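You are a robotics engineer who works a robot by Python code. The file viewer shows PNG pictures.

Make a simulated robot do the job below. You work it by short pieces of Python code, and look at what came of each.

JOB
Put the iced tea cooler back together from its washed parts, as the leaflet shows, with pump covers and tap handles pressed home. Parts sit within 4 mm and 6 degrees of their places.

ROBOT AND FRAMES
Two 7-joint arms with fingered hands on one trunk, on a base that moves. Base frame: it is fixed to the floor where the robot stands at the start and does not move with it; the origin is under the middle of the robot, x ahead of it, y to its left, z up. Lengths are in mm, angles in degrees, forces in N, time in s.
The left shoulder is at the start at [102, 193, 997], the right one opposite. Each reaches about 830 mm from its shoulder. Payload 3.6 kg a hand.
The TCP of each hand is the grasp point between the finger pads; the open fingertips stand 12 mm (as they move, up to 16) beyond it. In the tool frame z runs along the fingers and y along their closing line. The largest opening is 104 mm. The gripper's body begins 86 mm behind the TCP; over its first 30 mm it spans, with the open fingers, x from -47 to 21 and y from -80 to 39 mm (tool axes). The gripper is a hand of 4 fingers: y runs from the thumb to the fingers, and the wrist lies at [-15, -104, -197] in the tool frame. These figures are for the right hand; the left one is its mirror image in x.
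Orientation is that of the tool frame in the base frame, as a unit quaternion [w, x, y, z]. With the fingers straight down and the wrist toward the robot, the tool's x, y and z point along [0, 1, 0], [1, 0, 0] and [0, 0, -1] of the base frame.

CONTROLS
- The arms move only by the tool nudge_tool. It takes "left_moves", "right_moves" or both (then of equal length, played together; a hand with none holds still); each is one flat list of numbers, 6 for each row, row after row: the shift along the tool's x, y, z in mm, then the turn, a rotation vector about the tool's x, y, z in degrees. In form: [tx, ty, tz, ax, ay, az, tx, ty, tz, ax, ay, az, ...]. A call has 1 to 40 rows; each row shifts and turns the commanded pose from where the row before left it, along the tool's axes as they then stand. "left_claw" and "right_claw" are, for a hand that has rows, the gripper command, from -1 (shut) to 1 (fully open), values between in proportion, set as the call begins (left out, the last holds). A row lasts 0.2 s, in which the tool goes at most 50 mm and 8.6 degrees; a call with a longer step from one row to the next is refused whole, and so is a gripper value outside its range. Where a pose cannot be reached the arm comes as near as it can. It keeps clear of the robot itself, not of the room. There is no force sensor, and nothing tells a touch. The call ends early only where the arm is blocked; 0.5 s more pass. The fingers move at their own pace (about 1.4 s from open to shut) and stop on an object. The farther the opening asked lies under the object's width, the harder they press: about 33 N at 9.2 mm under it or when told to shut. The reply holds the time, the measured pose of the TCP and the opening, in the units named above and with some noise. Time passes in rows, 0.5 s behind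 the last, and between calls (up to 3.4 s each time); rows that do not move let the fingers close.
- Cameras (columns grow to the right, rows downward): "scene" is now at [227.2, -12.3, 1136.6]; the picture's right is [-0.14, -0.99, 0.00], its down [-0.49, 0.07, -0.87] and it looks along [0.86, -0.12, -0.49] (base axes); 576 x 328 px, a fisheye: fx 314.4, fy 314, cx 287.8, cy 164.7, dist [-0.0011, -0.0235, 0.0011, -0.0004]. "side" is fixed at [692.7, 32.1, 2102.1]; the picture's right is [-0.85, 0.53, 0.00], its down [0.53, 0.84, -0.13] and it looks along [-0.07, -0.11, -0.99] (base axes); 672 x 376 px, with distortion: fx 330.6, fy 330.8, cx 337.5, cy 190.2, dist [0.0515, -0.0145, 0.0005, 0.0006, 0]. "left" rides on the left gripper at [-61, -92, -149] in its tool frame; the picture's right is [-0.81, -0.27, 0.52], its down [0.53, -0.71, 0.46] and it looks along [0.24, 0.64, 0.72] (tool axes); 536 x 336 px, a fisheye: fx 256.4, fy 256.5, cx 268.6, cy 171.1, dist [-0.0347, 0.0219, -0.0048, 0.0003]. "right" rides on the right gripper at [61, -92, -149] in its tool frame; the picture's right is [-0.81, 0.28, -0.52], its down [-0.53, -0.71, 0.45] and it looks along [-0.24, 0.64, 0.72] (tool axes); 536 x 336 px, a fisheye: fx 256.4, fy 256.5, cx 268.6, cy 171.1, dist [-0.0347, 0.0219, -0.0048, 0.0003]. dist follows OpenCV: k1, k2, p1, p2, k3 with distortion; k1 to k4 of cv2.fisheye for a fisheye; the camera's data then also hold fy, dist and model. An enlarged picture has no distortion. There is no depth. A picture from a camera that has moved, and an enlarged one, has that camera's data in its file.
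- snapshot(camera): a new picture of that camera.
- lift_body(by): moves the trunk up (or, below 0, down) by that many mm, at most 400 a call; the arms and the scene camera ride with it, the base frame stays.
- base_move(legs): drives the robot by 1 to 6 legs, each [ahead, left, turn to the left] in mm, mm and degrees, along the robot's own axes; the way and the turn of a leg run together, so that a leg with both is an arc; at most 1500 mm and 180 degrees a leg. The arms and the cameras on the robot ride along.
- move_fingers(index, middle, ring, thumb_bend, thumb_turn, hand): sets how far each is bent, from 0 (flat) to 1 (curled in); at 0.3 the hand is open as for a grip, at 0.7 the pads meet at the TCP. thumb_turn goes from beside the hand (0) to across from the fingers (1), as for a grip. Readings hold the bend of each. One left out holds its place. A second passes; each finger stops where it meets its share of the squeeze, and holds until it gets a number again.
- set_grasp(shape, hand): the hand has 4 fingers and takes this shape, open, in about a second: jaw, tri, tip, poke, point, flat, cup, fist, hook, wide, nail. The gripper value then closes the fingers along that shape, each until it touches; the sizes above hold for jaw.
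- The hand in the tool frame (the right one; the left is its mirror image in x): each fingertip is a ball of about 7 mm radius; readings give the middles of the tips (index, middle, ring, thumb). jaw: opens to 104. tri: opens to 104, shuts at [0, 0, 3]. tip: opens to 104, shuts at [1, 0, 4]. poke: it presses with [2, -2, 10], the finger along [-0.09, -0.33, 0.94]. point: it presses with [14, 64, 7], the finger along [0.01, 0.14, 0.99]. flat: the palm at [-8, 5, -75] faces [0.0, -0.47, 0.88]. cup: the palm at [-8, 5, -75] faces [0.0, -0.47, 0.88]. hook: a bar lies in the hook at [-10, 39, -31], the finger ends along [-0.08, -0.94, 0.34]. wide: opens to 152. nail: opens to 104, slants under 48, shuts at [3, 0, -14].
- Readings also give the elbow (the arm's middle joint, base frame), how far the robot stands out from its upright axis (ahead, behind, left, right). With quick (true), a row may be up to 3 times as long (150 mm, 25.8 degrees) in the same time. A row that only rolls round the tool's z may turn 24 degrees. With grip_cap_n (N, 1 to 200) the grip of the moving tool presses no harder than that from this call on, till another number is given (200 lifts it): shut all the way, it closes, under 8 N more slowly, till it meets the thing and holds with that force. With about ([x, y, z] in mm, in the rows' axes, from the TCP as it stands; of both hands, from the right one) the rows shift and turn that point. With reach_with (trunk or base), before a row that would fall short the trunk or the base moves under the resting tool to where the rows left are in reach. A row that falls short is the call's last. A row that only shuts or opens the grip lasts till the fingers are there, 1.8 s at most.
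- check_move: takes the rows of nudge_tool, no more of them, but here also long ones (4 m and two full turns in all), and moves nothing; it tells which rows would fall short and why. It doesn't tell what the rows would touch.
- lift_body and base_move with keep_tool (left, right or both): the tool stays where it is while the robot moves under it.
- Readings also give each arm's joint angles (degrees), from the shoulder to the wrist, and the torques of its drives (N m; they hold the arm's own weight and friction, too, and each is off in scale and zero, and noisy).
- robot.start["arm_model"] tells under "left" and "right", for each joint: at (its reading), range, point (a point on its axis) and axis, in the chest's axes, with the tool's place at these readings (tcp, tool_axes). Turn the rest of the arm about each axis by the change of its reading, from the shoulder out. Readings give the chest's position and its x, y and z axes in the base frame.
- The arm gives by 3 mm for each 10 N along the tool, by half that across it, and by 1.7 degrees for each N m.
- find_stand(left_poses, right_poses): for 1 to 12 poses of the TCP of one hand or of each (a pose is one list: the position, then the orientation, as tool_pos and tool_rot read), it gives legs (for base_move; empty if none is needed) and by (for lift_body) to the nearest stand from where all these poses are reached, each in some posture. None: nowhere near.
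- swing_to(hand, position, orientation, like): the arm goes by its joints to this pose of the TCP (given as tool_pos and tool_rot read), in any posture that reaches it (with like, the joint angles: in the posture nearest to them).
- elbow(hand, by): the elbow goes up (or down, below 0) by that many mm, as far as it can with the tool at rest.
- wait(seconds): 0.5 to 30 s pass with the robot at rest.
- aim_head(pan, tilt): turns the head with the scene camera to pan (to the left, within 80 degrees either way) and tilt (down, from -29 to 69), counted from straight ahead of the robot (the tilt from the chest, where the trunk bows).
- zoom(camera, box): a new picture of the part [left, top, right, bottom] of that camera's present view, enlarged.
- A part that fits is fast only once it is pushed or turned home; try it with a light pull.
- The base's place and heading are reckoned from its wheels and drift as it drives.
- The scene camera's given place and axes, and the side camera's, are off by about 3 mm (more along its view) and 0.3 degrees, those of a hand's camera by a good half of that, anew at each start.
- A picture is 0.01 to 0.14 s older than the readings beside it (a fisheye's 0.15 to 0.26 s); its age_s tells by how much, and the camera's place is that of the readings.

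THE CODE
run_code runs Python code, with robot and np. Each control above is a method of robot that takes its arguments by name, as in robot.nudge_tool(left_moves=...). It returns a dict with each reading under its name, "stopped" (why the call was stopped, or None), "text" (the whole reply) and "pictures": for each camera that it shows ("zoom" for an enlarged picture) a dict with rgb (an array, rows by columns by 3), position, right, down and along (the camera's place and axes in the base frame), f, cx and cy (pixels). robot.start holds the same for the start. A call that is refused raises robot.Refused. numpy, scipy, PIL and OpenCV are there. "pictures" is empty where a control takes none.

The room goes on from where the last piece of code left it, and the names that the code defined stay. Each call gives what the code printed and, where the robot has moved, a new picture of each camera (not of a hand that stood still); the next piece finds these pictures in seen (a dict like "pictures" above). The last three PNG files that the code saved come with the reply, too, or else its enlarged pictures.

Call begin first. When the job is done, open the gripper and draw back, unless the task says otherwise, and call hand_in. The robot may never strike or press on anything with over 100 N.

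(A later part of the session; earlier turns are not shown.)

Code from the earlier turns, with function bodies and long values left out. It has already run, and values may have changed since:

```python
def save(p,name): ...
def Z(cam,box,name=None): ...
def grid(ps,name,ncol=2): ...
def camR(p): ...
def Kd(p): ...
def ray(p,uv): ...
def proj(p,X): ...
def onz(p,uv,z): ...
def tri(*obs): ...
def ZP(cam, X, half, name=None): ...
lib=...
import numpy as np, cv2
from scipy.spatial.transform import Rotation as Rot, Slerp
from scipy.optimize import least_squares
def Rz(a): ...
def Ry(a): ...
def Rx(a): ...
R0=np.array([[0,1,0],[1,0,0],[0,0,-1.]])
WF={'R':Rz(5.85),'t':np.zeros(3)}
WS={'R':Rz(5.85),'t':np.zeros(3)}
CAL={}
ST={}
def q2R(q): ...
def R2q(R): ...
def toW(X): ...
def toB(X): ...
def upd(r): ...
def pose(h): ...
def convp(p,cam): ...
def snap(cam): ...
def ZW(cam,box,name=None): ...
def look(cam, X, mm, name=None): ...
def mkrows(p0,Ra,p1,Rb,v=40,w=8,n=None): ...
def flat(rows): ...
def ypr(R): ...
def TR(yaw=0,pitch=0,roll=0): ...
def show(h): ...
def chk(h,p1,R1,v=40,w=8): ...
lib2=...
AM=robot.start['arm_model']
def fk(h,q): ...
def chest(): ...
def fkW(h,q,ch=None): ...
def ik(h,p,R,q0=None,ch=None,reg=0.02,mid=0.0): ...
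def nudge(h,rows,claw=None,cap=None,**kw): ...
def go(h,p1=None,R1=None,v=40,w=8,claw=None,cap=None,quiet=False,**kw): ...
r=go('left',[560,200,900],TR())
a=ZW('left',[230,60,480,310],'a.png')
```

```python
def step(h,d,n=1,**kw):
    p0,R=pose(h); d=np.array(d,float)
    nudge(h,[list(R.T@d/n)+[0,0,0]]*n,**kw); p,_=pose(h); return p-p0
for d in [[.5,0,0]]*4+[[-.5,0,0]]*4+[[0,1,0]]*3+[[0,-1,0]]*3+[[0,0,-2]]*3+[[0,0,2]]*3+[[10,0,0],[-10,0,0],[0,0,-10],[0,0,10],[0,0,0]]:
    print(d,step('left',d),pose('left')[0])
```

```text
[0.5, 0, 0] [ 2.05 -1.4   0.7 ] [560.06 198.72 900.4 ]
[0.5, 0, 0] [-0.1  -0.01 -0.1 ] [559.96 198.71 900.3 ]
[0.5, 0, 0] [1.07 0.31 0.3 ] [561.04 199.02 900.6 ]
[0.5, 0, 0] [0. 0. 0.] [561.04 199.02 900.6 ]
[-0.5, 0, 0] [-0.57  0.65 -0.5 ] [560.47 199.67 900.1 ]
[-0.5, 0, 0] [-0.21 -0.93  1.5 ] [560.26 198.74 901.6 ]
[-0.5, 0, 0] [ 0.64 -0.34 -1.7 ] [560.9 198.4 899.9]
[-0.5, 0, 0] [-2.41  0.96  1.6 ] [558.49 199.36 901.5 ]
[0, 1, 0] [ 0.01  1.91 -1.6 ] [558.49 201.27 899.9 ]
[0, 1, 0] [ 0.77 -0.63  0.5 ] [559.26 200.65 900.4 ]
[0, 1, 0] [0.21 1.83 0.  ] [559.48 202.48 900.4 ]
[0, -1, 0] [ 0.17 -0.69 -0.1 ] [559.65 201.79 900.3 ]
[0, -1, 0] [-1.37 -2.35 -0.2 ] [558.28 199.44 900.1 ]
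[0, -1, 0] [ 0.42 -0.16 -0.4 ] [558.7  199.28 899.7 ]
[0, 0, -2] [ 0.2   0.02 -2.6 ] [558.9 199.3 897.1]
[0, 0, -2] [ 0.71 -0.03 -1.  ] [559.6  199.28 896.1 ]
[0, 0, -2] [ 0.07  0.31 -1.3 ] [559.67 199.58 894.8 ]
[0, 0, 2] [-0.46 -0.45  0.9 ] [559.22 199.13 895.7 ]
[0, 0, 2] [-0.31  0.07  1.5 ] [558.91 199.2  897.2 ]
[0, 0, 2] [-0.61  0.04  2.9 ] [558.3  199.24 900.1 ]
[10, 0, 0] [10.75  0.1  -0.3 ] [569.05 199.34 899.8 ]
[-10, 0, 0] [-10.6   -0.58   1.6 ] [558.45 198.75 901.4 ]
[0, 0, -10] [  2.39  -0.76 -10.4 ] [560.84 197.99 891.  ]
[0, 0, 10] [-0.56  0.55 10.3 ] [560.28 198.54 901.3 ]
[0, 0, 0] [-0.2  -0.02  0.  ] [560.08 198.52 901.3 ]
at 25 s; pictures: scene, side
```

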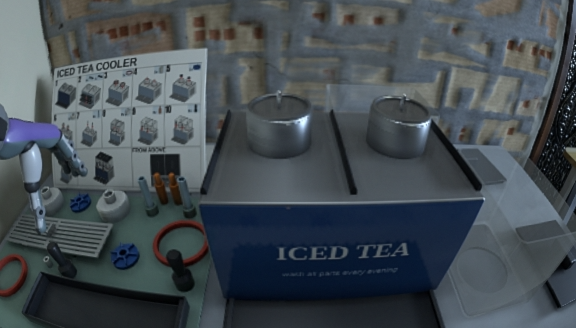

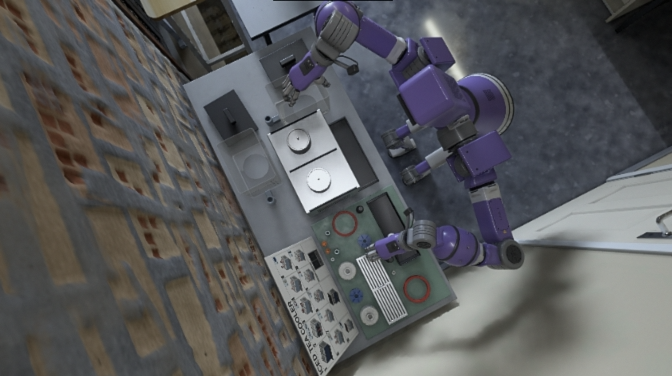

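```python
res=[]
ref=None
for i in range(10):
    step('left',[0.05*(-1)**i,0,0]) if i not in (4,5) else step('left',[0,0,0])
    a=ZW('left',[310,190,375,255]); g=cv2.cvtColor(a['rgb'],cv2.COLOR_RGB2GRAY).astype(np.float32)
    if ref is None: ref=(a,g); X=onz(a,(268,268),730); print(X, a['f'])
    W=np.eye(2,3,dtype=np.float32)
    cc,W=cv2.findTransformECC(ref[1],g,W,cv2.MOTION_TRANSLATION,(3,100,1e-5),None,5)
    print(pose('left')[0],ypr(pose('left')[1]),a['position'],'img',W[:,2],'pred',proj(a,X)-proj(ref[0],X), ST['left_joint angles'],ST['chest position'])
save(a,'a.png')
```

```text
[598.65 171.6  730.  ] 1789.6
[560.08 198.52 901.2 ] [0.01 0.   0.  ] [ 468.7   136.78 1049.6 ] img [-0. -0.] pred [0. 0.] [122.7, 82.5, -64.4, 126.5, 76.1, -80.1, 44.1] [148.9, -125.2, 1014.8]
[560.08 198.52 901.1 ] [0.01 0.   0.  ] [ 468.69  136.88 1049.6 ] img [ 0.11 -0.97] pred [ 0.38 -0.56] [122.7, 82.5, -64.4, 126.5, 76.1, -80.1, 44.1] [148.9, -125.2, 1014.8]
[560.07 198.62 901.1 ] [0.01 0.   0.  ] [ 468.69  136.88 1049.6 ] img [ 0.2  -0.97] pred [ 0.37 -0.48] [122.7, 82.5, -64.4, 126.5, 76.1, -80.1, 44.1] [148.9, -125.2, 1014.8]
[558.45 199.76 899.4 ] [0.01 0.   0.  ] [ 467.29  136.84 1049.8 ] img [ 0.21 -0.9 ] pred [-5.69 -9.93] [122.7, 82.6, -64.3, 126.7, 76.2, -80.1, 44.2] [148.9, -125.2, 1014.8]
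[558.45 199.76 899.3 ] [0.01 0.   0.  ] [ 467.39  136.85 1049.7 ] img [-2.41 -5.73] pred [-5.91 -9.91] [122.7, 82.6, -64.3, 126.7, 76.2, -80.1, 44.2] [148.9, -125.2, 1014.8]
[558.45 199.76 899.3 ] [0.1 0.  0. ] [ 467.39  136.85 1049.7 ] img [-2.23 -6.02] pred [ -5.95 -10.02] [122.7, 82.6, -64.3, 126.7, 76.2, -80.1, 44.2] [148.9, -125.2, 1014.8]
[558.45 199.76 899.3 ] [0.01 0.   0.  ] [ 467.39  136.85 1049.7 ] img [-2.29 -5.82] pred [ -5.98 -10.05] [122.7, 82.6, -64.3, 126.7, 76.2, -80.1, 44.2] [148.9, -125.2, 1014.8]
[558.46 199.66 899.3 ] [0.01 0.   0.  ] [ 467.39  136.85 1049.7 ] img [-2.47 -5.6 ] pred [-5.9  -9.88] [122.7, 82.6, -64.3, 126.7, 76.2, -80.1, 44.2] [148.9, -125.2, 1014.8]
[558.46 199.66 899.4 ] [0.01 0.   0.  ] [ 467.39  136.85 1049.7 ] img [-2.53 -5.48] pred [-5.87 -9.84] [122.7, 82.6, -64.3, 126.7, 76.2, -80.1, 44.2] [148.9, -125.2, 1014.8]
[558.46 199.66 899.3 ] [0.01 0.   0.  ] [ 467.39  136.85 1049.7 ] img [-2.52 -5.53] pred [-5.88 -9.89] [122.7, 82.6, -64.3, 126.7, 76.2, -80.1, 44.2] [148.9, -125.2, 1014.8]
at 28 s; pictures: scene, side, a.png
```

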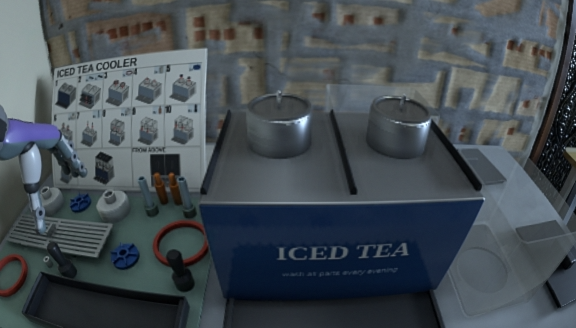

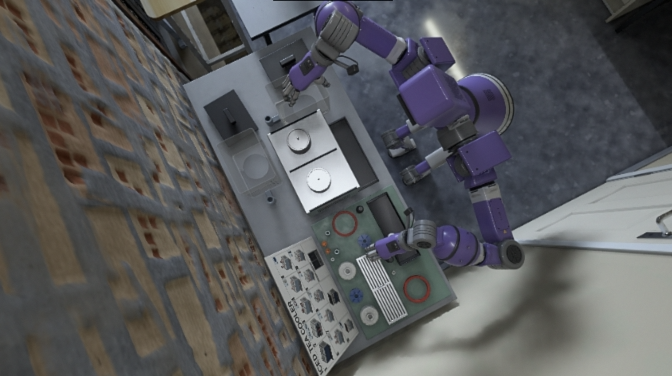

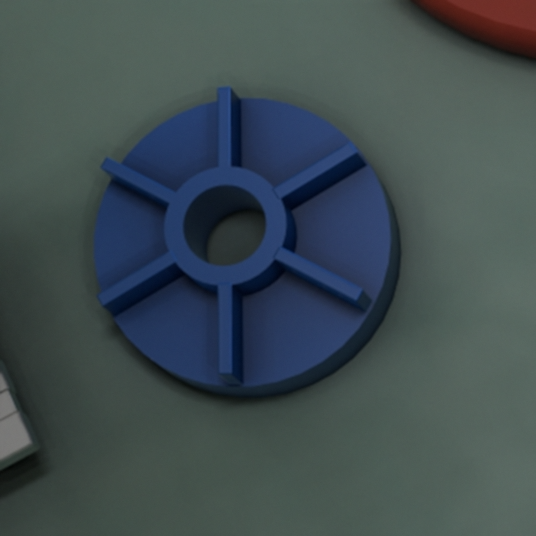

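```python
lib3 = r'''
def sync(h):
    CMD[h]=pose(h)
def nudge(h,rows,claw=None,cap=None,**kw):
    r=None
    for i in range(0,len(rows),40):
        rr=np.array(flat(rows[i:i+40])).reshape(-1,6)
        a={h+'_moves':flat(rr)}
        if claw is not None: a[h+'_claw']=float(claw)
        if cap is not None: a['grip_cap_n']=cap
        r=upd(robot.nudge_tool(**a,**kw))
        p,R=CMD[h]
        for x in rr:
            p=p+R@x[:3]; R=R@Rot.from_rotvec(x[3:],degrees=True).as_matrix()
        CMD[h]=(p,R)
        if r.get('stopped'):
            print(r['text'].split('clock')[0]); sync(h); break
    return r
def dev(h):
    p,R=pose(h); return p-CMD[h][0], Rot.from_matrix(R@CMD[h][1].T).as_rotvec(degrees=True)
def go(h,p1=None,R1=None,v=40,w=8,claw=None,cap=None,quiet=False,n=None,**kw):
    p0,Ra=CMD[h]
    if p1 is None: p1=p0
    if R1 is None: R1=Ra
    r=nudge(h,mkrows(p0,Ra,np.array(p1,float),R1,v,w,n),claw,cap,**kw)
    e,ea=dev(h)
    if not quiet or np.linalg.norm(e)>3 or np.linalg.norm(ea)>1: show(h); print('   dev',e.round(1),ea.round(2))
    return r
def rel(h,d,**kw): return go(h,CMD[h][0]+np.array(d,float),**kw)
def chk(h,p1,R1,v=40,w=8):
    p0,Ra=CMD[h]; r=robot.check_move(**{h+'_moves':flat(mkrows(p0,Ra,np.array(p1,float),R1,v,w))}); return r['text']
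def ok(h,p1,R1): return 'every row is in reach' in chk(h,p1,R1)
def wait(s=0.5): return upd(robot.wait(seconds=s))
'''
CMD={}
open('lib3.py','w').write(lib3); exec(lib3)
CMD['left']=(np.array([559.3,199.2,900.3]),TR()); sync('right')
CI=[]
LEAF=np.array([830,250,830.])
def grab(cam,targets):
    for X,mm in targets:
        p=snap(cam); u=proj(p,X); h,w=p['rgb'].shape[:2]
        if -20<u[0]<w+20 and -20<u[1]<h+20:
            q=look(cam,X,mm); q['grp']=GRP[0]; CI.append(q)
    GRP[0]+=1
GRP=[0]
TG=[(np.array([820,200,820.]),130),(np.array([1040,0,950.]),220),(np.array([640,200,730.]),130)]
for P,A in [((560,200,900),(0,0,0)),((560,260,930),(30,0,0)),((600,320,950),(55,0,0)),((600,320,930),(50,-25,0)),((580,300,900),(20,-40,0)),((560,260,880),(0,-20,20)),((560,260,900),(10,0,25)),((580,260,900),(10,0,-20)),((600,260,940),(-25,-10,0)),((600,300,960),(0,15,0))]:
    if ok('left',P,TR(*A)):
        go('left',P,TR(*A)); wait(); grab('left',TG)
    else: print('skip',P,A,chk('left',P,TR(*A)))
grid([cv2.resize(c['rgb'],(268,268)) for c in CI],'a.png',6)
```

```text
left p [561.  199.2 899.5] ypr [0.1 0.  0. ] w 103.7 elb [ 245.  388. 1009.] q [123, 83, -64, 126, 76, -80, 44]
   dev [ 1.  -0.8 -0.5] [0.  0.  0.1]
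left p [560.  262.4 930.5] ypr [29.93 -0.25 -0.38] w 103.7 elb [ 254.  390. 1013.] q [125, 81, -61, 123, 68, -98, 65]
   dev [-0.   2.4  0.5] [-0.21 -0.41 -0.07]
left p [597.9 320.7 950.5] ypr [55.1  -0.04 -0.11] w 103.7 elb [ 302.  373. 1018.] q [128, 71, -63, 105, 58, -111, 74]
   dev [-2.1  0.7  0.5] [-0.03 -0.11  0.1 ]
left p [600.6 321.2 930.8] ypr [ 49.78 -25.15  -0.1 ] w 103.7 elb [ 263.  386. 1004.] q [119, 79, -69, 126, 33, -102, 83]
   dev [0.6 1.2 0.8] [ 0.06 -0.17 -0.26]
left p [581.3 300.7 900.4] ypr [ 20.26 -39.96  -0.4 ] w 103.7 elb [ 137.  394. 1015.] q [110, 104, -78, 140, 10, -56, 89]
   dev [1.3 0.7 0.4] [-0.3  -0.06 -0.  ]
left p [559.8 260.6 881. ] ypr [ -0.37 -19.87  20.04] w 103.7 elb [ 179.  395. 1011.] q [108, 96, -64, 142, 39, -69, 53]
   dev [-0.2  0.6  1. ] [ 0.04  0.13 -0.35]
left p [560.4 260.5 900.3] ypr [ 9.96 -0.16 24.92] w 103.7 elb [284. 378. 993.] q [115, 74, -58, 128, 54, -105, 42]
   dev [0.4 0.5 0.3] [-0.05 -0.17 -0.04]
left p [580.1 260.7 900.7] ypr [  9.63   0.01 -19.88] w 103.7 elb [ 192.  396. 1015.] q [105, 92, -53, 113, 92, -62, 38]
   dev [0.1 0.7 0.7] [ 0.11  0.02 -0.37]
left p [600.5 260.3 941.2] ypr [-25.22  -9.98   0.16] w 103.7 elb [ 221.  395. 1006.] q [108, 86, -48, 106, 100, -65, -6]
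   dev [0.5 0.3 1.2] [ 0.15 -0.05 -0.19]
left p [599.7 300.2 962.2] ypr [-0.38 15.05 -0.09] w 103.7 elb [ 316.  365. 1016.] q [125, 68, -52, 88, 80, -104, 16]
   dev [-0.3  0.2  2.2] [-0.08  0.05 -0.35]
at 46 s; pictures: scene, left, side, a.png
```

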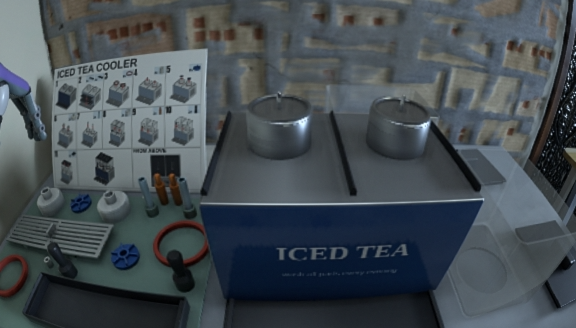

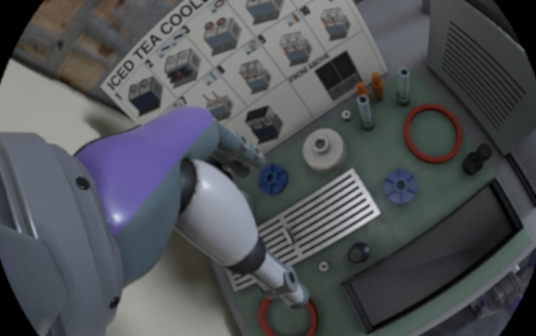

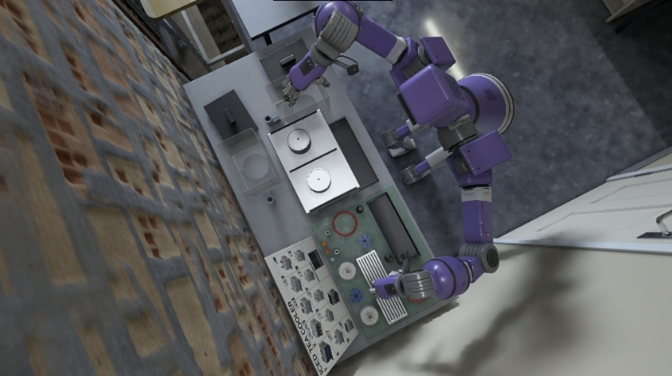

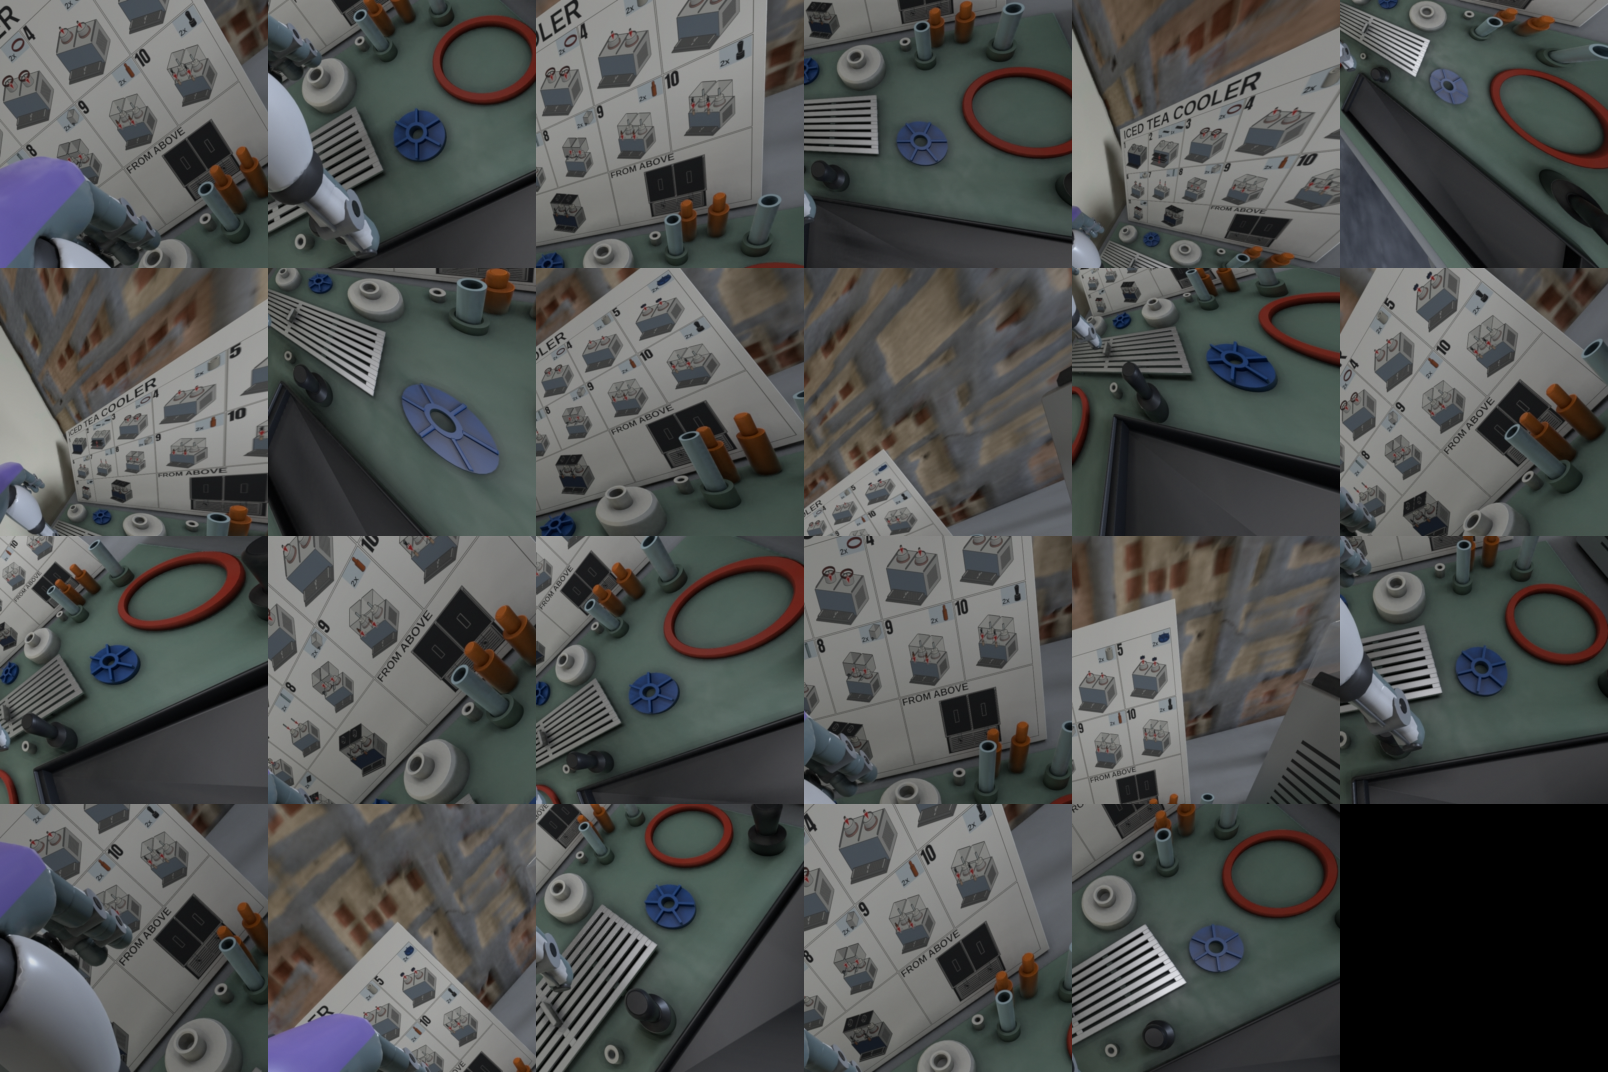

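```python
go('left',(520,330,1000),TR(10,-20,0))
for pan,tilt in [(0,35),(25,35),(40,20),(20,50),(-15,20)]:
    upd(robot.aim_head(pan=pan,tilt=tilt)); wait()
    grab('scene',[(np.array([820,200,820.]),130),(np.array([1040,0,1000.]),220),(np.array([640,200,730.]),130),(np.array([600,-175,900.]),150)])
grab('side',[(np.array([820,200,820.]),150),(np.array([640,200,730.]),150),(np.array([600,-175,900.]),150)])
upd(robot.aim_head(pan=0,tilt=35))
for i in range(3):
    r=upd(robot.lift_body(by=60)); c,C=chest(); print(c,np.degrees(np.arcsin(-C[2,0])),ST['trunk travel left (down, up)'],fkW('left',ST['left_joint angles'])[2][1],snap('scene')['position']); show('left'); show('right')
```

```text
left p [520.7 329.9 999.6] ypr [  9.79 -19.97   0.05] w 103.7 elb [ 100.  389. 1026.] q [120, 109, -52, 125, 82, -64, 32]
   dev [ 0.7 -0.1 -0.4] [ 0.04  0.04 -0.19]
[ 149.05 -107.67 1067.5 ] 35.00864314456094 [-285.0, 251.0] [ 165.25   84.95 1056.03] [ 285.76 -108.64 1188.6 ]
left p [ 520.3  331.8 1059.9] ypr [  9.71 -20.3    0.05] w 103.7 elb [  77.  369. 1151.] q [89, 117, -35, 123, 87, -48, 35]
right p [ 583.6 -300.4 1246.3] ypr [ 0.1  -0.25 -0.07] w 103.3 elb [ 376. -467. 1216.] q [159, 36, -62, 80, -97, 115, -139]
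[ 138.66 -108.33 1122.3 ] 31.917661077393518 [-345.0, 191.0] [ 155.46   84.29 1111.73] [ 272.7  -108.67 1246.6 ]
left p [ 520.9  329.9 1118.9] ypr [  9.71 -20.3    0.05] w 103.7 elb [  74.  366. 1221.] q [80, 118, -31, 122, 88, -46, 35]
right p [ 583.2 -298.9 1305. ] ypr [ 0.1  -0.25 -0.07] w 103.3 elb [ 372. -461. 1274.] q [156, 35, -62, 77, -99, 115, -141]
[ 128.7  -107.24 1180.5 ] 27.891584284546628 [-405.0, 131.0] [ 146.2    85.38 1171.12] [ 258.11 -108.56 1307.2 ]
left p [ 520.6  330.4 1179.1] ypr [  9.73 -20.22  -0.03] w 103.7 elb [  76.  369. 1279.] q [73, 116, -28, 120, 86, -47, 36]
right p [ 584.  -298.9 1366.3] ypr [ 0.1  -0.25 -0.07] w 103.3 elb [ 362. -455. 1337.] q [152, 34, -63, 74, -100, 114, -142]
at 62 s; pictures: scene, right, left, side, 262_zoom.png, 265_zoom.png, 268_zoom.png
```

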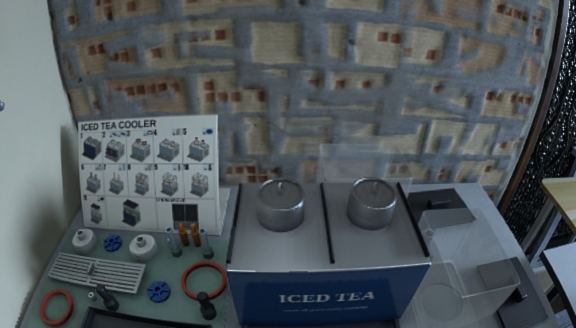

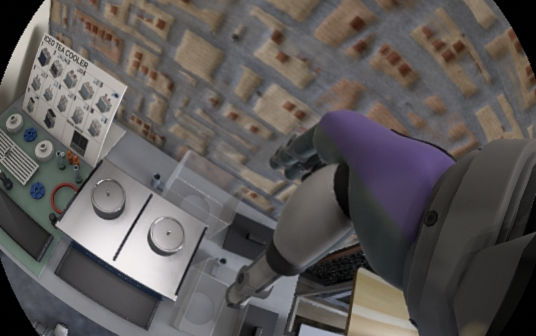

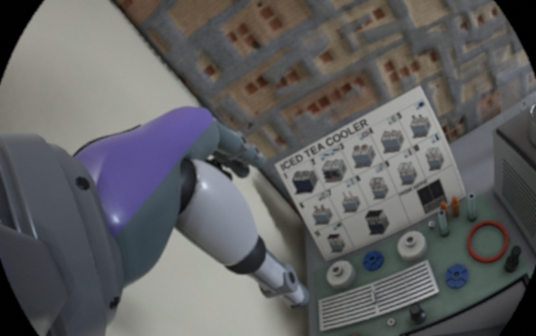

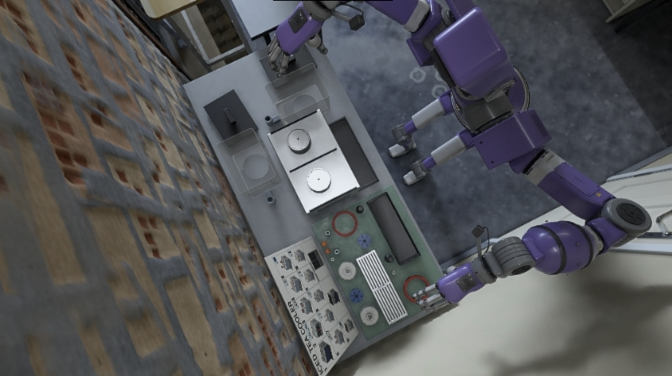

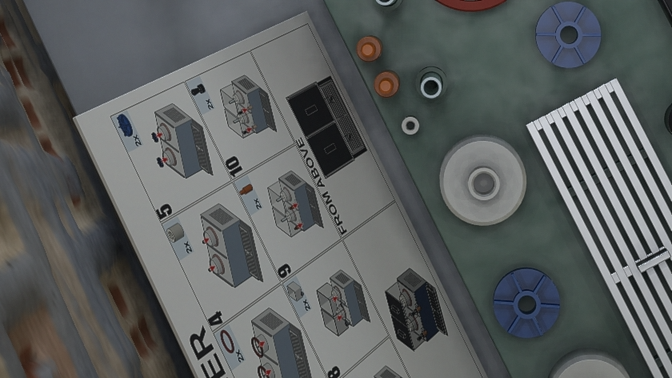

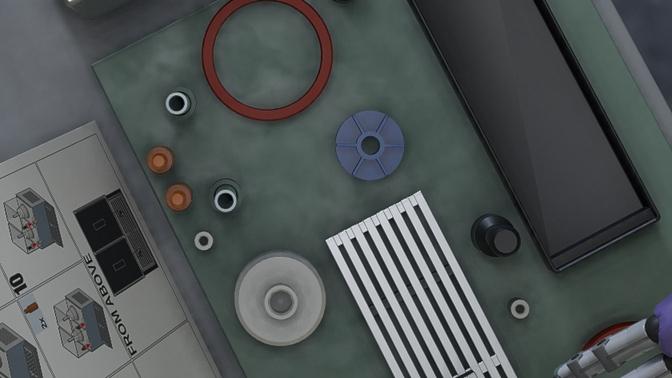

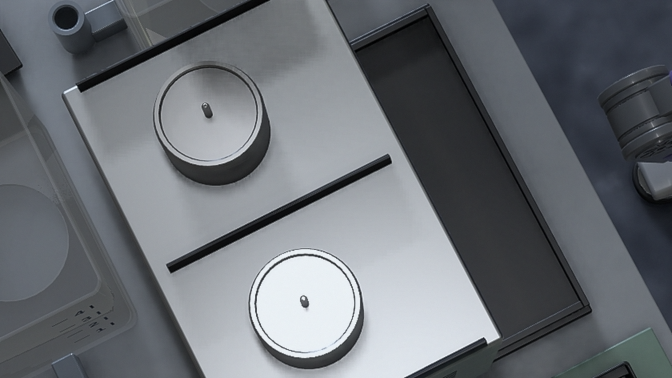

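```python
lib4 = r'''
def go(h,p1=None,R1=None,v=40,w=8,claw=None,cap=None,quiet=False,n=None,g=0.0,**kw):
    p0,Ra=CMD[h]
    if p1 is None: p1=p0
    if R1 is None: R1=Ra
    r=nudge(h,mkrows(p0,Ra,np.array(p1,float),R1,v,w,n),claw,cap,**kw)
    e,ea=dev(h)
    if not quiet or np.linalg.norm(e)>3 or np.linalg.norm(ea)>1: show(h); print('   dev',e.round(1),ea.round(2))
    if g: CMD[h]=(CMD[h][0]+g*e, Rot.from_rotvec(g*ea,degrees=True).as_matrix()@CMD[h][1])
    return r
def lift(by,keep=None):
    r=upd(robot.lift_body(by=by,keep_tool=keep) if keep else robot.lift_body(by=by))
    for h in('left','right'):
        if keep not in(h,'both'): sync(h)
        elif np.linalg.norm(dev(h)[0])>2.5: print('resync',h,dev(h)); sync(h)
    print('chest',chest()[0],ST['trunk travel left (down, up)']); return r
def head(X=None,pan=None,tilt=None):
    if X is not None:
        p=snap('scene'); d=np.array(X)-p['position']; a=p['along']; pn,tl=ST['head pan, tilt']
        pan=pn+np.degrees(np.arctan2(d[1],d[0])-np.arctan2(a[1],a[0])); tilt=tl+np.degrees(np.arcsin(a[2])-np.arcsin(d[2]/np.linalg.norm(d)))
    upd(robot.aim_head(pan=float(np.clip(pan,-79,79)),tilt=float(np.clip(tilt,-28,68)))); wait()
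'''
open('lib4.py','w').write(lib4); exec(lib4)
sync('left');sync('right')
n0=len(CI)
TG2=[(np.array([820,200,820.]),150),(np.array([1040,0,950.]),220),(np.array([640,200,730.]),130),(np.array([600,-175,900.]),150)]
for P,A in [((600,-300,1150),(0,0,0)),((600,-200,1100),(0,0,0)),((620,-100,1100),(30,0,0)),((620,-50,1080),(55,-10,0)),((620,-50,1080),(30,-30,0)),((620,-80,1080),(10,-15,22)),((620,-120,1090),(15,-5,-22)),((620,-200,1090),(-25,-10,0)),((620,-250,1100),(0,-35,0)),((600,-330,1120),(0,10,0))]:
    if ok('right',P,TR(*A)):
        go('right',P,TR(*A),g=0.4); wait(); grab('right',TG2)
    else: print('skip',P,A,chk('right',P,TR(*A)))
grid([cv2.resize(c['rgb'],(200,200)) for c in CI[n0:]],'a.png',8)
```

```text
right p [ 597.6 -300.1 1151. ] ypr [ 0.01  0.15 -0.17] w 103.8 elb [ 347. -533. 1227.] q [132, 53, -73, 110, -103, 94, -126]
   dev [-2.4 -0.1  1. ] [-0.17  0.15  0.01]
right p [ 598.3 -200.8 1099.5] ypr [ 0.01  0.15 -0.33] w 103.8 elb [ 397. -474. 1220.] q [128, 39, -77, 113, -111, 94, -110]
   dev [-1.7 -0.8 -0.5] [-0.33  0.15  0.01]
right p [ 619.3 -101.2 1101.5] ypr [30.03  0.16  0.03] w 103.8 elb [ 435. -421. 1205.] q [125, 28, -75, 99, -106, 80, -138]
   dev [-0.7 -1.2  1.5] [-0.05  0.15  0.03]
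right p [ 619.8  -50.9 1081.8] ypr [ 55.21 -10.46  -0.16] w 103.8 elb [ 435. -425. 1171.] q [118, 28, -72, 99, -101, 62, -163]
   dev [-0.2 -0.9  1.8] [ 0.28 -0.4   0.18]
right p [ 620.6  -48.5 1080.7] ypr [ 29.54 -29.93   0.17] w 103.8 elb [ 430. -437. 1132.] q [110, 30, -74, 120, -148, 68, -116]
   dev [0.6 1.5 0.7] [ 0.1   0.13 -0.37]
right p [ 619.7  -80.9 1080. ] ypr [  9.89 -14.96  22.27] w 103.8 elb [ 415. -456. 1132.] q [106, 34, -66, 116, -132, 70, -105]
   dev [-0.3 -0.9  0. ] [ 0.25  0.09 -0.04]
right p [ 621.3 -119.5 1089.5] ypr [ 15.31  -4.89 -21.78] w 103.8 elb [ 445. -377. 1220.] q [126, 19, -81, 105, -127, 100, -123]
   dev [ 1.3  0.5 -0.5] [0.18 0.16 0.33]
right p [ 622.1 -198.6 1090.9] ypr [-25.1   -9.86  -0.05] w 103.8 elb [ 418. -434. 1259.] q [136, 30, -93, 111, -119, 102, -79]
   dev [2.1 1.4 0.9] [ 0.02  0.15 -0.11]
right p [ 619.  -250.9 1099.8] ypr [ -0.05 -35.13  -0.17] w 103.8 elb [ 341. -542. 1217.] q [134, 56, -100, 136, -155, 79, -89]
   dev [-1.  -0.9 -0.2] [-0.14 -0.13 -0.15]
right p [ 599.  -329.5 1118.8] ypr [ 0.26 10.    0.24] w 103.8 elb [ 328. -543. 1260.] q [145, 55, -96, 103, -91, 84, -132]
   dev [-1.   0.5 -1.2] [0.24 0.   0.21]
at 82 s; pictures: scene, right, side, a.png
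```

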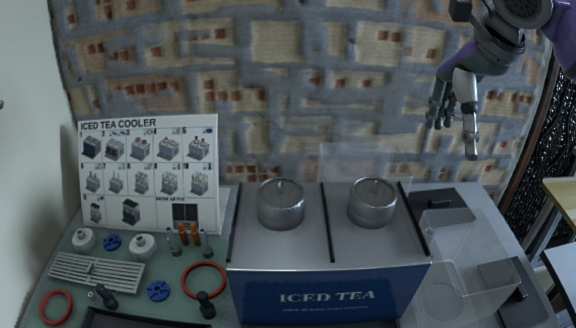

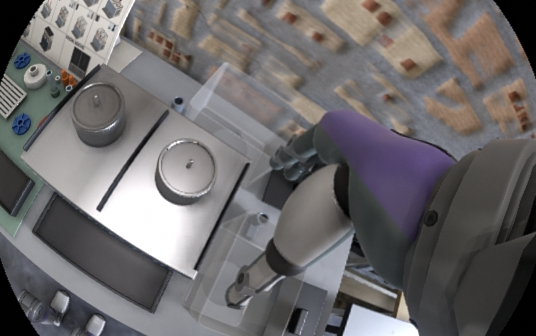

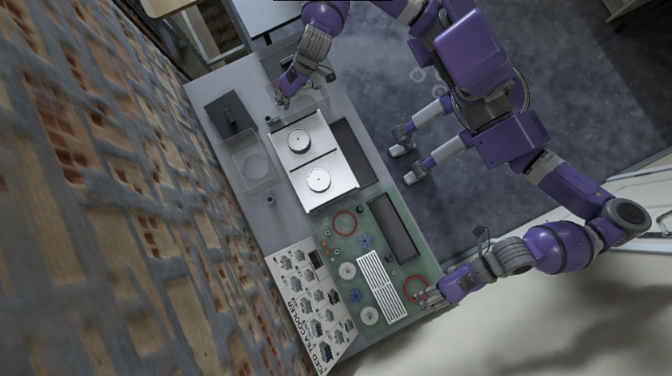

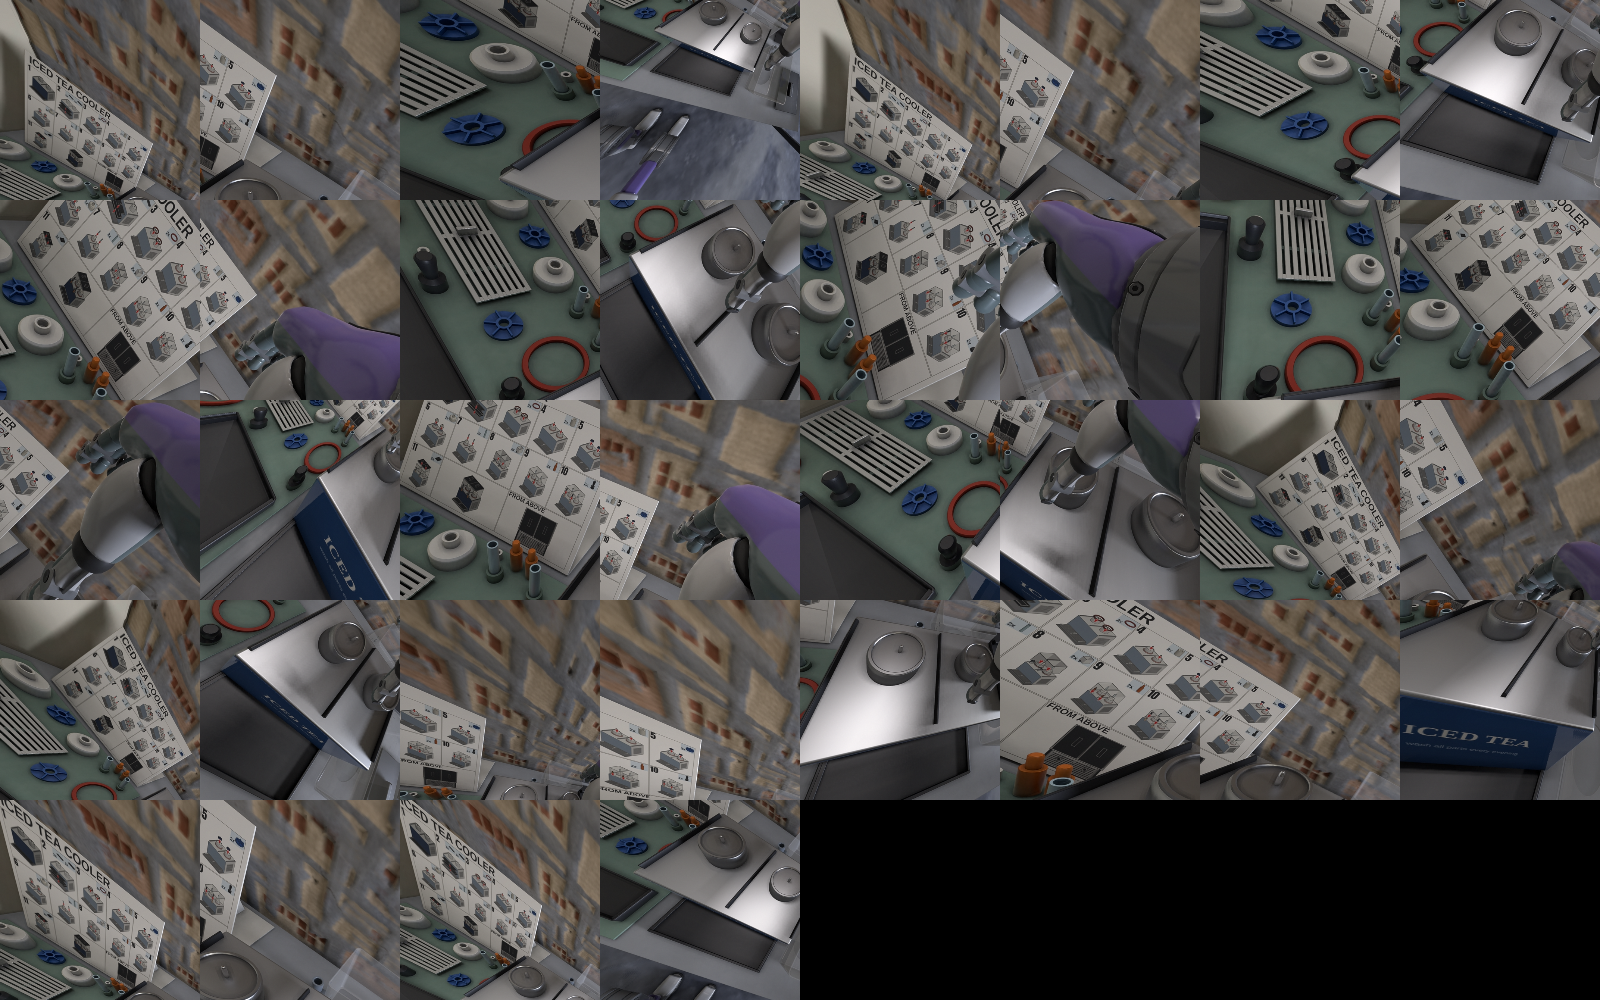

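```python
for pan,tilt in [(0,35),(25,45),(30,25),(-10,55)]:
    upd(robot.aim_head(pan=pan,tilt=tilt)); wait()
    grab('scene',[(np.array([820,200,820.]),130),(np.array([1040,0,1000.]),220),(np.array([640,200,730.]),130),(np.array([600,-175,900.]),150)])
upd(robot.aim_head(pan=0,tilt=45))
sift=cv2.SIFT_create(1500)
FT=[sift.detectAndCompute(cv2.cvtColor(c['rgb'],cv2.COLOR_RGB2GRAY),None) for c in CI]
bf=cv2.BFMatcher()
PTS=[]
for i in range(len(CI)):
  for j in range(i+1,len(CI)):
    if np.linalg.norm(CI[i]['position']-CI[j]['position'])<150 or FT[i][1] is None or FT[j][1] is None or len(FT[j][1])<3: continue
    ms=[m for m,n in bf.knnMatch(FT[i][1],FT[j][1],k=2) if m.distance<0.6*n.distance]
    if len(ms)<8: continue
    for m in ms:
        X,e=tri((CI[i],FT[i][0][m.queryIdx].pt),(CI[j],FT[j][0][m.trainIdx].pt))
        if e.max()<3: PTS.append(X)
PTS=np.array(PTS); print(len(PTS))
def ransac_plane(P,th=3):
    best=None;rs=np.random.RandomState(0)
    for k in range(2000):
        a,b,c=P[rs.choice(len(P),3,replace=False)];n=np.cross(b-a,c-a)
        if np.linalg.norm(n)<1: continue
        n/=np.linalg.norm(n);m=abs((P-a)@n)<th
        if best is None or m.sum()>best.sum(): best=m
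    Q=P[best];c=Q.mean(0);n=np.linalg.svd(Q-c,full_matrices=False)[2][2]
    return c,n*np.sign(-n[0]),best.sum(),np.percentile(Q,[1,99],axis=0)
PL1=ransac_plane(PTS[(PTS[:,0]>760)&(PTS[:,0]<930)&(PTS[:,1]>50)]);print(PL1)
PL2=ransac_plane(PTS[(PTS[:,0]>940)&(PTS[:,0]<1200)],6);print(PL2)
```

```text
43217
(array([854.55, 193.71, 841.41]), array([-0.86,  0.02,  0.5 ]), np.int64(11013), array([[798.81,  79.5 , 741.  ],
       [920.29, 413.7 , 956.1 ]]))
(array([1020.33,   24.66,  981.03]), array([-1.  , -0.02, -0.01]), np.int64(612), array([[1010.22, -171.17,  723.49],
       [1029.8 ,  205.9 , 1186.25]]))
at 90 s; pictures: scene, side, 466_zoom.png, 470_zoom.png, 473_zoom.png
```

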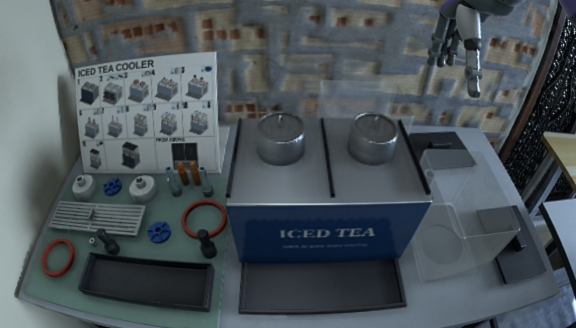

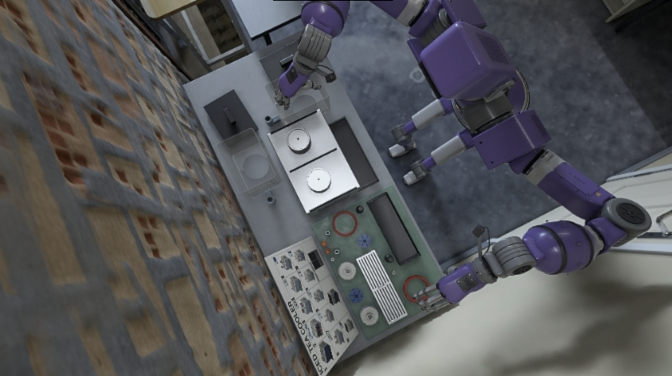

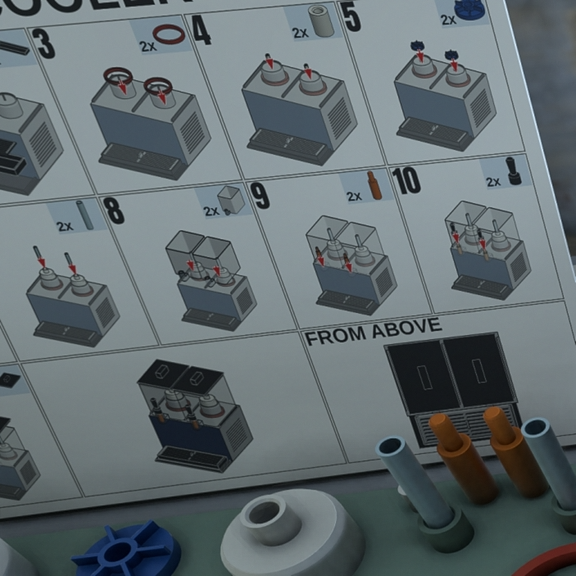

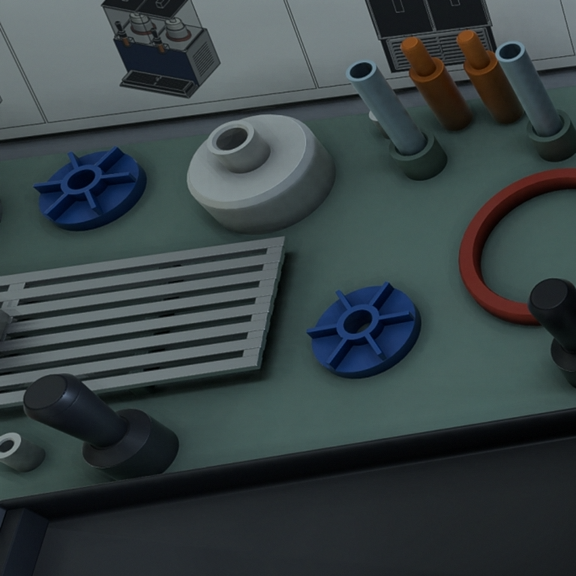

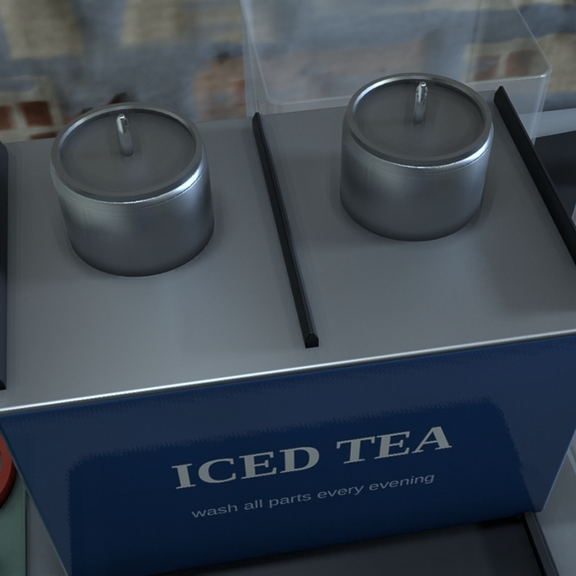

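```python
from scipy.sparse import lil_matrix
def plane_def(c,n,ur,vr,s):
    n=np.array(n,float);n/=np.linalg.norm(n); eu=np.cross([0,0,1.],n); eu/=np.linalg.norm(eu); ev=np.cross(eu,n)
    return dict(c=np.array(c,float),eu=eu,ev=ev,n=n,u0=ur[0],v0=vr[0],s=s,W=int((ur[1]-ur[0])/s),H=int((vr[1]-vr[0])/s))
def p2X(P,xy):
    xy=np.array(xy,float); return P['c']+(P['u0']+xy[...,0:1]*P['s'])*P['eu']+(P['v0']+xy[...,1:2]*P['s'])*P['ev']
def rect(p,P,gray=True):
    g=np.stack(np.meshgrid(np.arange(P['W']),np.arange(P['H'])),-1); X=p2X(P,g).reshape(-1,3)
    u=proj(p,X).reshape(P['H'],P['W'],2).astype(np.float32); fr=((X-p['position'])@p['along']>0).reshape(P['H'],P['W'])
    im=cv2.cvtColor(p['rgb'],cv2.COLOR_RGB2GRAY) if gray else p['rgb']
    h,w=im.shape[:2]; m=fr&(u[...,0]>1)&(u[...,0]<w-2)&(u[...,1]>1)&(u[...,1]<h-2)
    o=cv2.remap(im,u[...,0],u[...,1],cv2.INTER_CUBIC); o[~m]=0
    return o,m
PLS=[plane_def(PL1[0],PL1[1],(-230,130),(-130,125),0.6),plane_def(PL2[0],PL2[1],(-250,350),(-230,200),1.5),plane_def([540,-175,830],[-1,0,0],(-120,120),(-50,50),0.6)]
def collect(CI,PLS):
    OBS=[];XS=[]
    for P in PLS:
        RS=[rect(c,P) for c in CI]
        refs=sorted([i for i,c in enumerate(CI) if c['cam']=='scene'],key=lambda i:-RS[i][1].sum())[:1]
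        ri=refs[0]; g,m=RS[ri]
        cs=cv2.goodFeaturesToTrack(cv2.GaussianBlur(g,(0,0),1.5),120,0.02,22,mask=cv2.erode(m.astype(np.uint8),np.ones((45,45),np.uint8),borderValue=0))
        for c in cs[:,0].astype(int):
            x,y=c; h=18; T=g[y-h:y+h+1,x-h:x+h+1]; ob=[]
            for i,(gi,mi) in enumerate(RS):
                s=16; 
                if y-h-s<0 or x-h-s<0 or y+h+s>=P['H'] or x+h+s>=P['W']: continue
                if not mi[y-h-6:y+h+7,x-h-6:x+h+7].all(): continue
                M=cv2.matchTemplate(gi[y-h-s:y+h+s+1,x-h-s:x+h+s+1],T,cv2.TM_CCOEFF_NORMED)
                _,mx,_,(a,b)=cv2.minMaxLoc(M)
                if mx<0.82 or a in(0,2*s) or b in(0,2*s): continue
                dx=0.5*(M[b,a-1]-M[b,a+1])/(M[b,a-1]-2*mx+M[b,a+1]); dy=0.5*(M[b-1,a]-M[b+1,a])/(M[b-1,a]-2*mx+M[b+1,a])
                ob.append((i,p2X(P,[x+a-s+dx,y+b-s+dy])))
            if len(ob)>=5:
                for i,X in ob: OBS.append((i,len(XS),proj(CI[i],X)))
                XS.append(p2X(P,[x,y]))
        print('plane',len(XS),len(OBS))
    return OBS,np.array(XS)
OBS,XS=collect(CI,PLS)
cams=['left','right','scene','side']
def runBA(OBS,XS,CI):
    ii=np.array([o[0] for o in OBS]);jj=np.array([o[1] for o in OBS]);uv=np.array([o[2] for o in OBS])
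    ci=np.array([cams.index(c['cam']) for c in CI]); gi=np.array([c['grp'] for c in CI]); G=gi.max()+1
    O=np.array([(WS if c['cam']=='side' else WF)['R']@c['raw'][0] for c in CI]); RR=np.array([(WS if c['cam']=='side' else WF)['R']@c['raw'][1] for c in CI])
    f=np.array([c['f'] for c in CI]);pp=np.array([[c['cx'],c['cy']] for c in CI]); N=len(XS)
    def fun(x):
        cal=x[:24].reshape(4,6);gp=x[24:24+6*G].reshape(G,6);X=x[24+6*G:].reshape(N,3)
        o=O+np.einsum('nij,nj->ni',RR,cal[ci,:3])+gp[gi,:3]
        R=RR@Rot.from_rotvec(cal[ci,3:]+gp[gi,3:],degrees=True).as_matrix()
        c=np.einsum('nji,nj->ni',R[ii],X[jj]-o[ii]); u=c[:,:2]/c[:,2:]*f[ii,None]+pp[ii]
        return np.r_[((u-uv)/0.7).ravel(),(cal/np.array([5,5,5,.5,.5,.5])).ravel(),(gp/np.array([.7,.7,.7,.05,.05,.05])).ravel()]
    n=24+6*G+3*N; S=lil_matrix((2*len(ii)+24+6*G,n),dtype=int)
    for k in range(len(ii)):
        for r in(2*k,2*k+1):
            S[r,6*ci[ii[k]]:6*ci[ii[k]]+6]=1;S[r,24+6*gi[ii[k]]:30+6*gi[ii[k]]]=1;S[r,24+6*G+3*jj[k]:27+6*G+3*jj[k]]=1
    for k in range(24+6*G): S[2*len(ii)+k,k]=1
    from scipy.optimize._numdiff import approx_derivative, group_columns
    from scipy.sparse import csr_matrix, diags
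    S=csr_matrix(S); gr=group_columns(S); x=np.r_[np.zeros(24+6*G),XS.ravel()]
    for it in range(12):
        r=fun(x); J=approx_derivative(fun,x,sparsity=(S,gr),abs_step=1e-4,method='2-point')
        e=np.linalg.norm(r[:2*len(ii)].reshape(-1,2),axis=1); sc=max(1.5,10/(it+1)**1.5); w=np.r_[np.repeat(1/(1+(e/sc)**2),2),np.ones(24+6*G)]
        H=(J.T@diags(w)@J).toarray(); x=x-np.linalg.solve(H+1e-6*np.eye(n),J.T@(w*r))
    print('med px',np.median(e)*0.7,[ (c,int((ci[ii]==k).sum()),np.median(e[ci[ii]==k]).round(2)) for k,c in enumerate(cams)])
    sd=np.sqrt(np.diag(np.linalg.inv(H+1e-6*np.eye(n)))[:24]).reshape(4,6)
    return x[:24].reshape(4,6),sd,x[24:24+6*G].reshape(G,6),x[24+6*G:].reshape(N,3)
cal,sd,gp,XB=runBA(OBS,XS,CI)
print(cal);print(sd);print(gp.std(0)); print(gp)
```

```text
plane 104 3129
plane 126 3452
plane 144 3622
med px 0.1099749430027302 [('left', 835, np.float64(0.17)), ('right', 1443, np.float64(0.14)), ('scene', 1248, np.float64(0.16)), ('side', 96, np.float64(0.18))]
[[ 2.52  0.4  -0.37 -0.12  0.13 -0.17]
 [ 0.52 -0.34 -1.55 -0.13  0.03 -0.16]
 [ 1.06 -2.52  1.55  0.09  0.06 -0.23]
 [-2.1  -3.05  3.43  0.16 -0.08  0.03]]
[[0.52 0.53 0.49 0.05 0.05 0.04]
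 [0.56 0.52 0.48 0.04 0.04 0.04]
 [0.49 0.6  0.54 0.04 0.04 0.04]
 [2.1  2.   1.79 0.1  0.1  0.09]]
[0.5  0.36 0.35 0.02 0.03 0.03]
[[ 0.56 -0.02  0.15  0.02  0.01 -0.02]
 [-0.83 -0.49  0.02 -0.02  0.02  0.  ]
 [ 0.67 -0.01  0.31  0.03 -0.   -0.01]
 [ 0.66 -0.08  0.36  0.02  0.01 -0.01]
 [ 0.51  0.63  0.5  -0.01 -0.02 -0.02]
 [-0.65 -0.1   0.94  0.04 -0.04  0.03]
 [ 0.05 -0.49 -0.9  -0.    0.04  0.02]
 [-0.38  0.73 -0.77 -0.03 -0.   -0.02]
 [ 0.26  0.42 -0.2  -0.01 -0.03  0.02]
 [-0.85 -0.26 -0.22 -0.02  0.03  0.01]
 [-0.12 -0.09  0.02  0.01  0.01 -0.  ]
 [-0.1   0.07 -0.02 -0.   -0.    0.  ]
 [-0.16  0.39  0.28 -0.01  0.    0.01]
 [-0.21 -0.03 -0.13 -0.   -0.    0.01]
 [-0.1  -0.37  0.27  0.01  0.   -0.03]
 [ 0.01 -0.08 -0.06  0.   -0.    0.  ]
 [-0.34  0.19 -0.1  -0.01 -0.   -0.03]
 [-0.48  0.1   0.24  0.01  0.02 -0.09]
 [ 0.77 -0.12 -0.47 -0.03  0.03 -0.02]
 [-0.56 -0.57 -0.39 -0.02 -0.04  0.03]
 [ 0.83 -0.09 -0.19 -0.03  0.07  0.05]
 [ 0.06 -0.9   0.22  0.01 -0.03  0.03]
 [ 0.98  0.28 -0.09 -0.03  0.08  0.01]
 [ 0.58  0.16  0.25  0.02 -0.01  0.02]
 [-0.58  0.19  0.24  0.03 -0.04  0.01]
 [-0.55  0.65  0.1   0.04 -0.09 -0.01]
 [-0.22 -0.05 -0.08  0.01  0.01 -0.01]
 [-0.04  0.01 -0.1  -0.01 -0.02  0.02]
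 [ 0.06  0.1  -0.02 -0.   -0.01 -0.  ]
 [ 0.2  -0.16 -0.18 -0.02  0.    0.  ]]
at 90 s; pictures: none, as the robot has not moved
```

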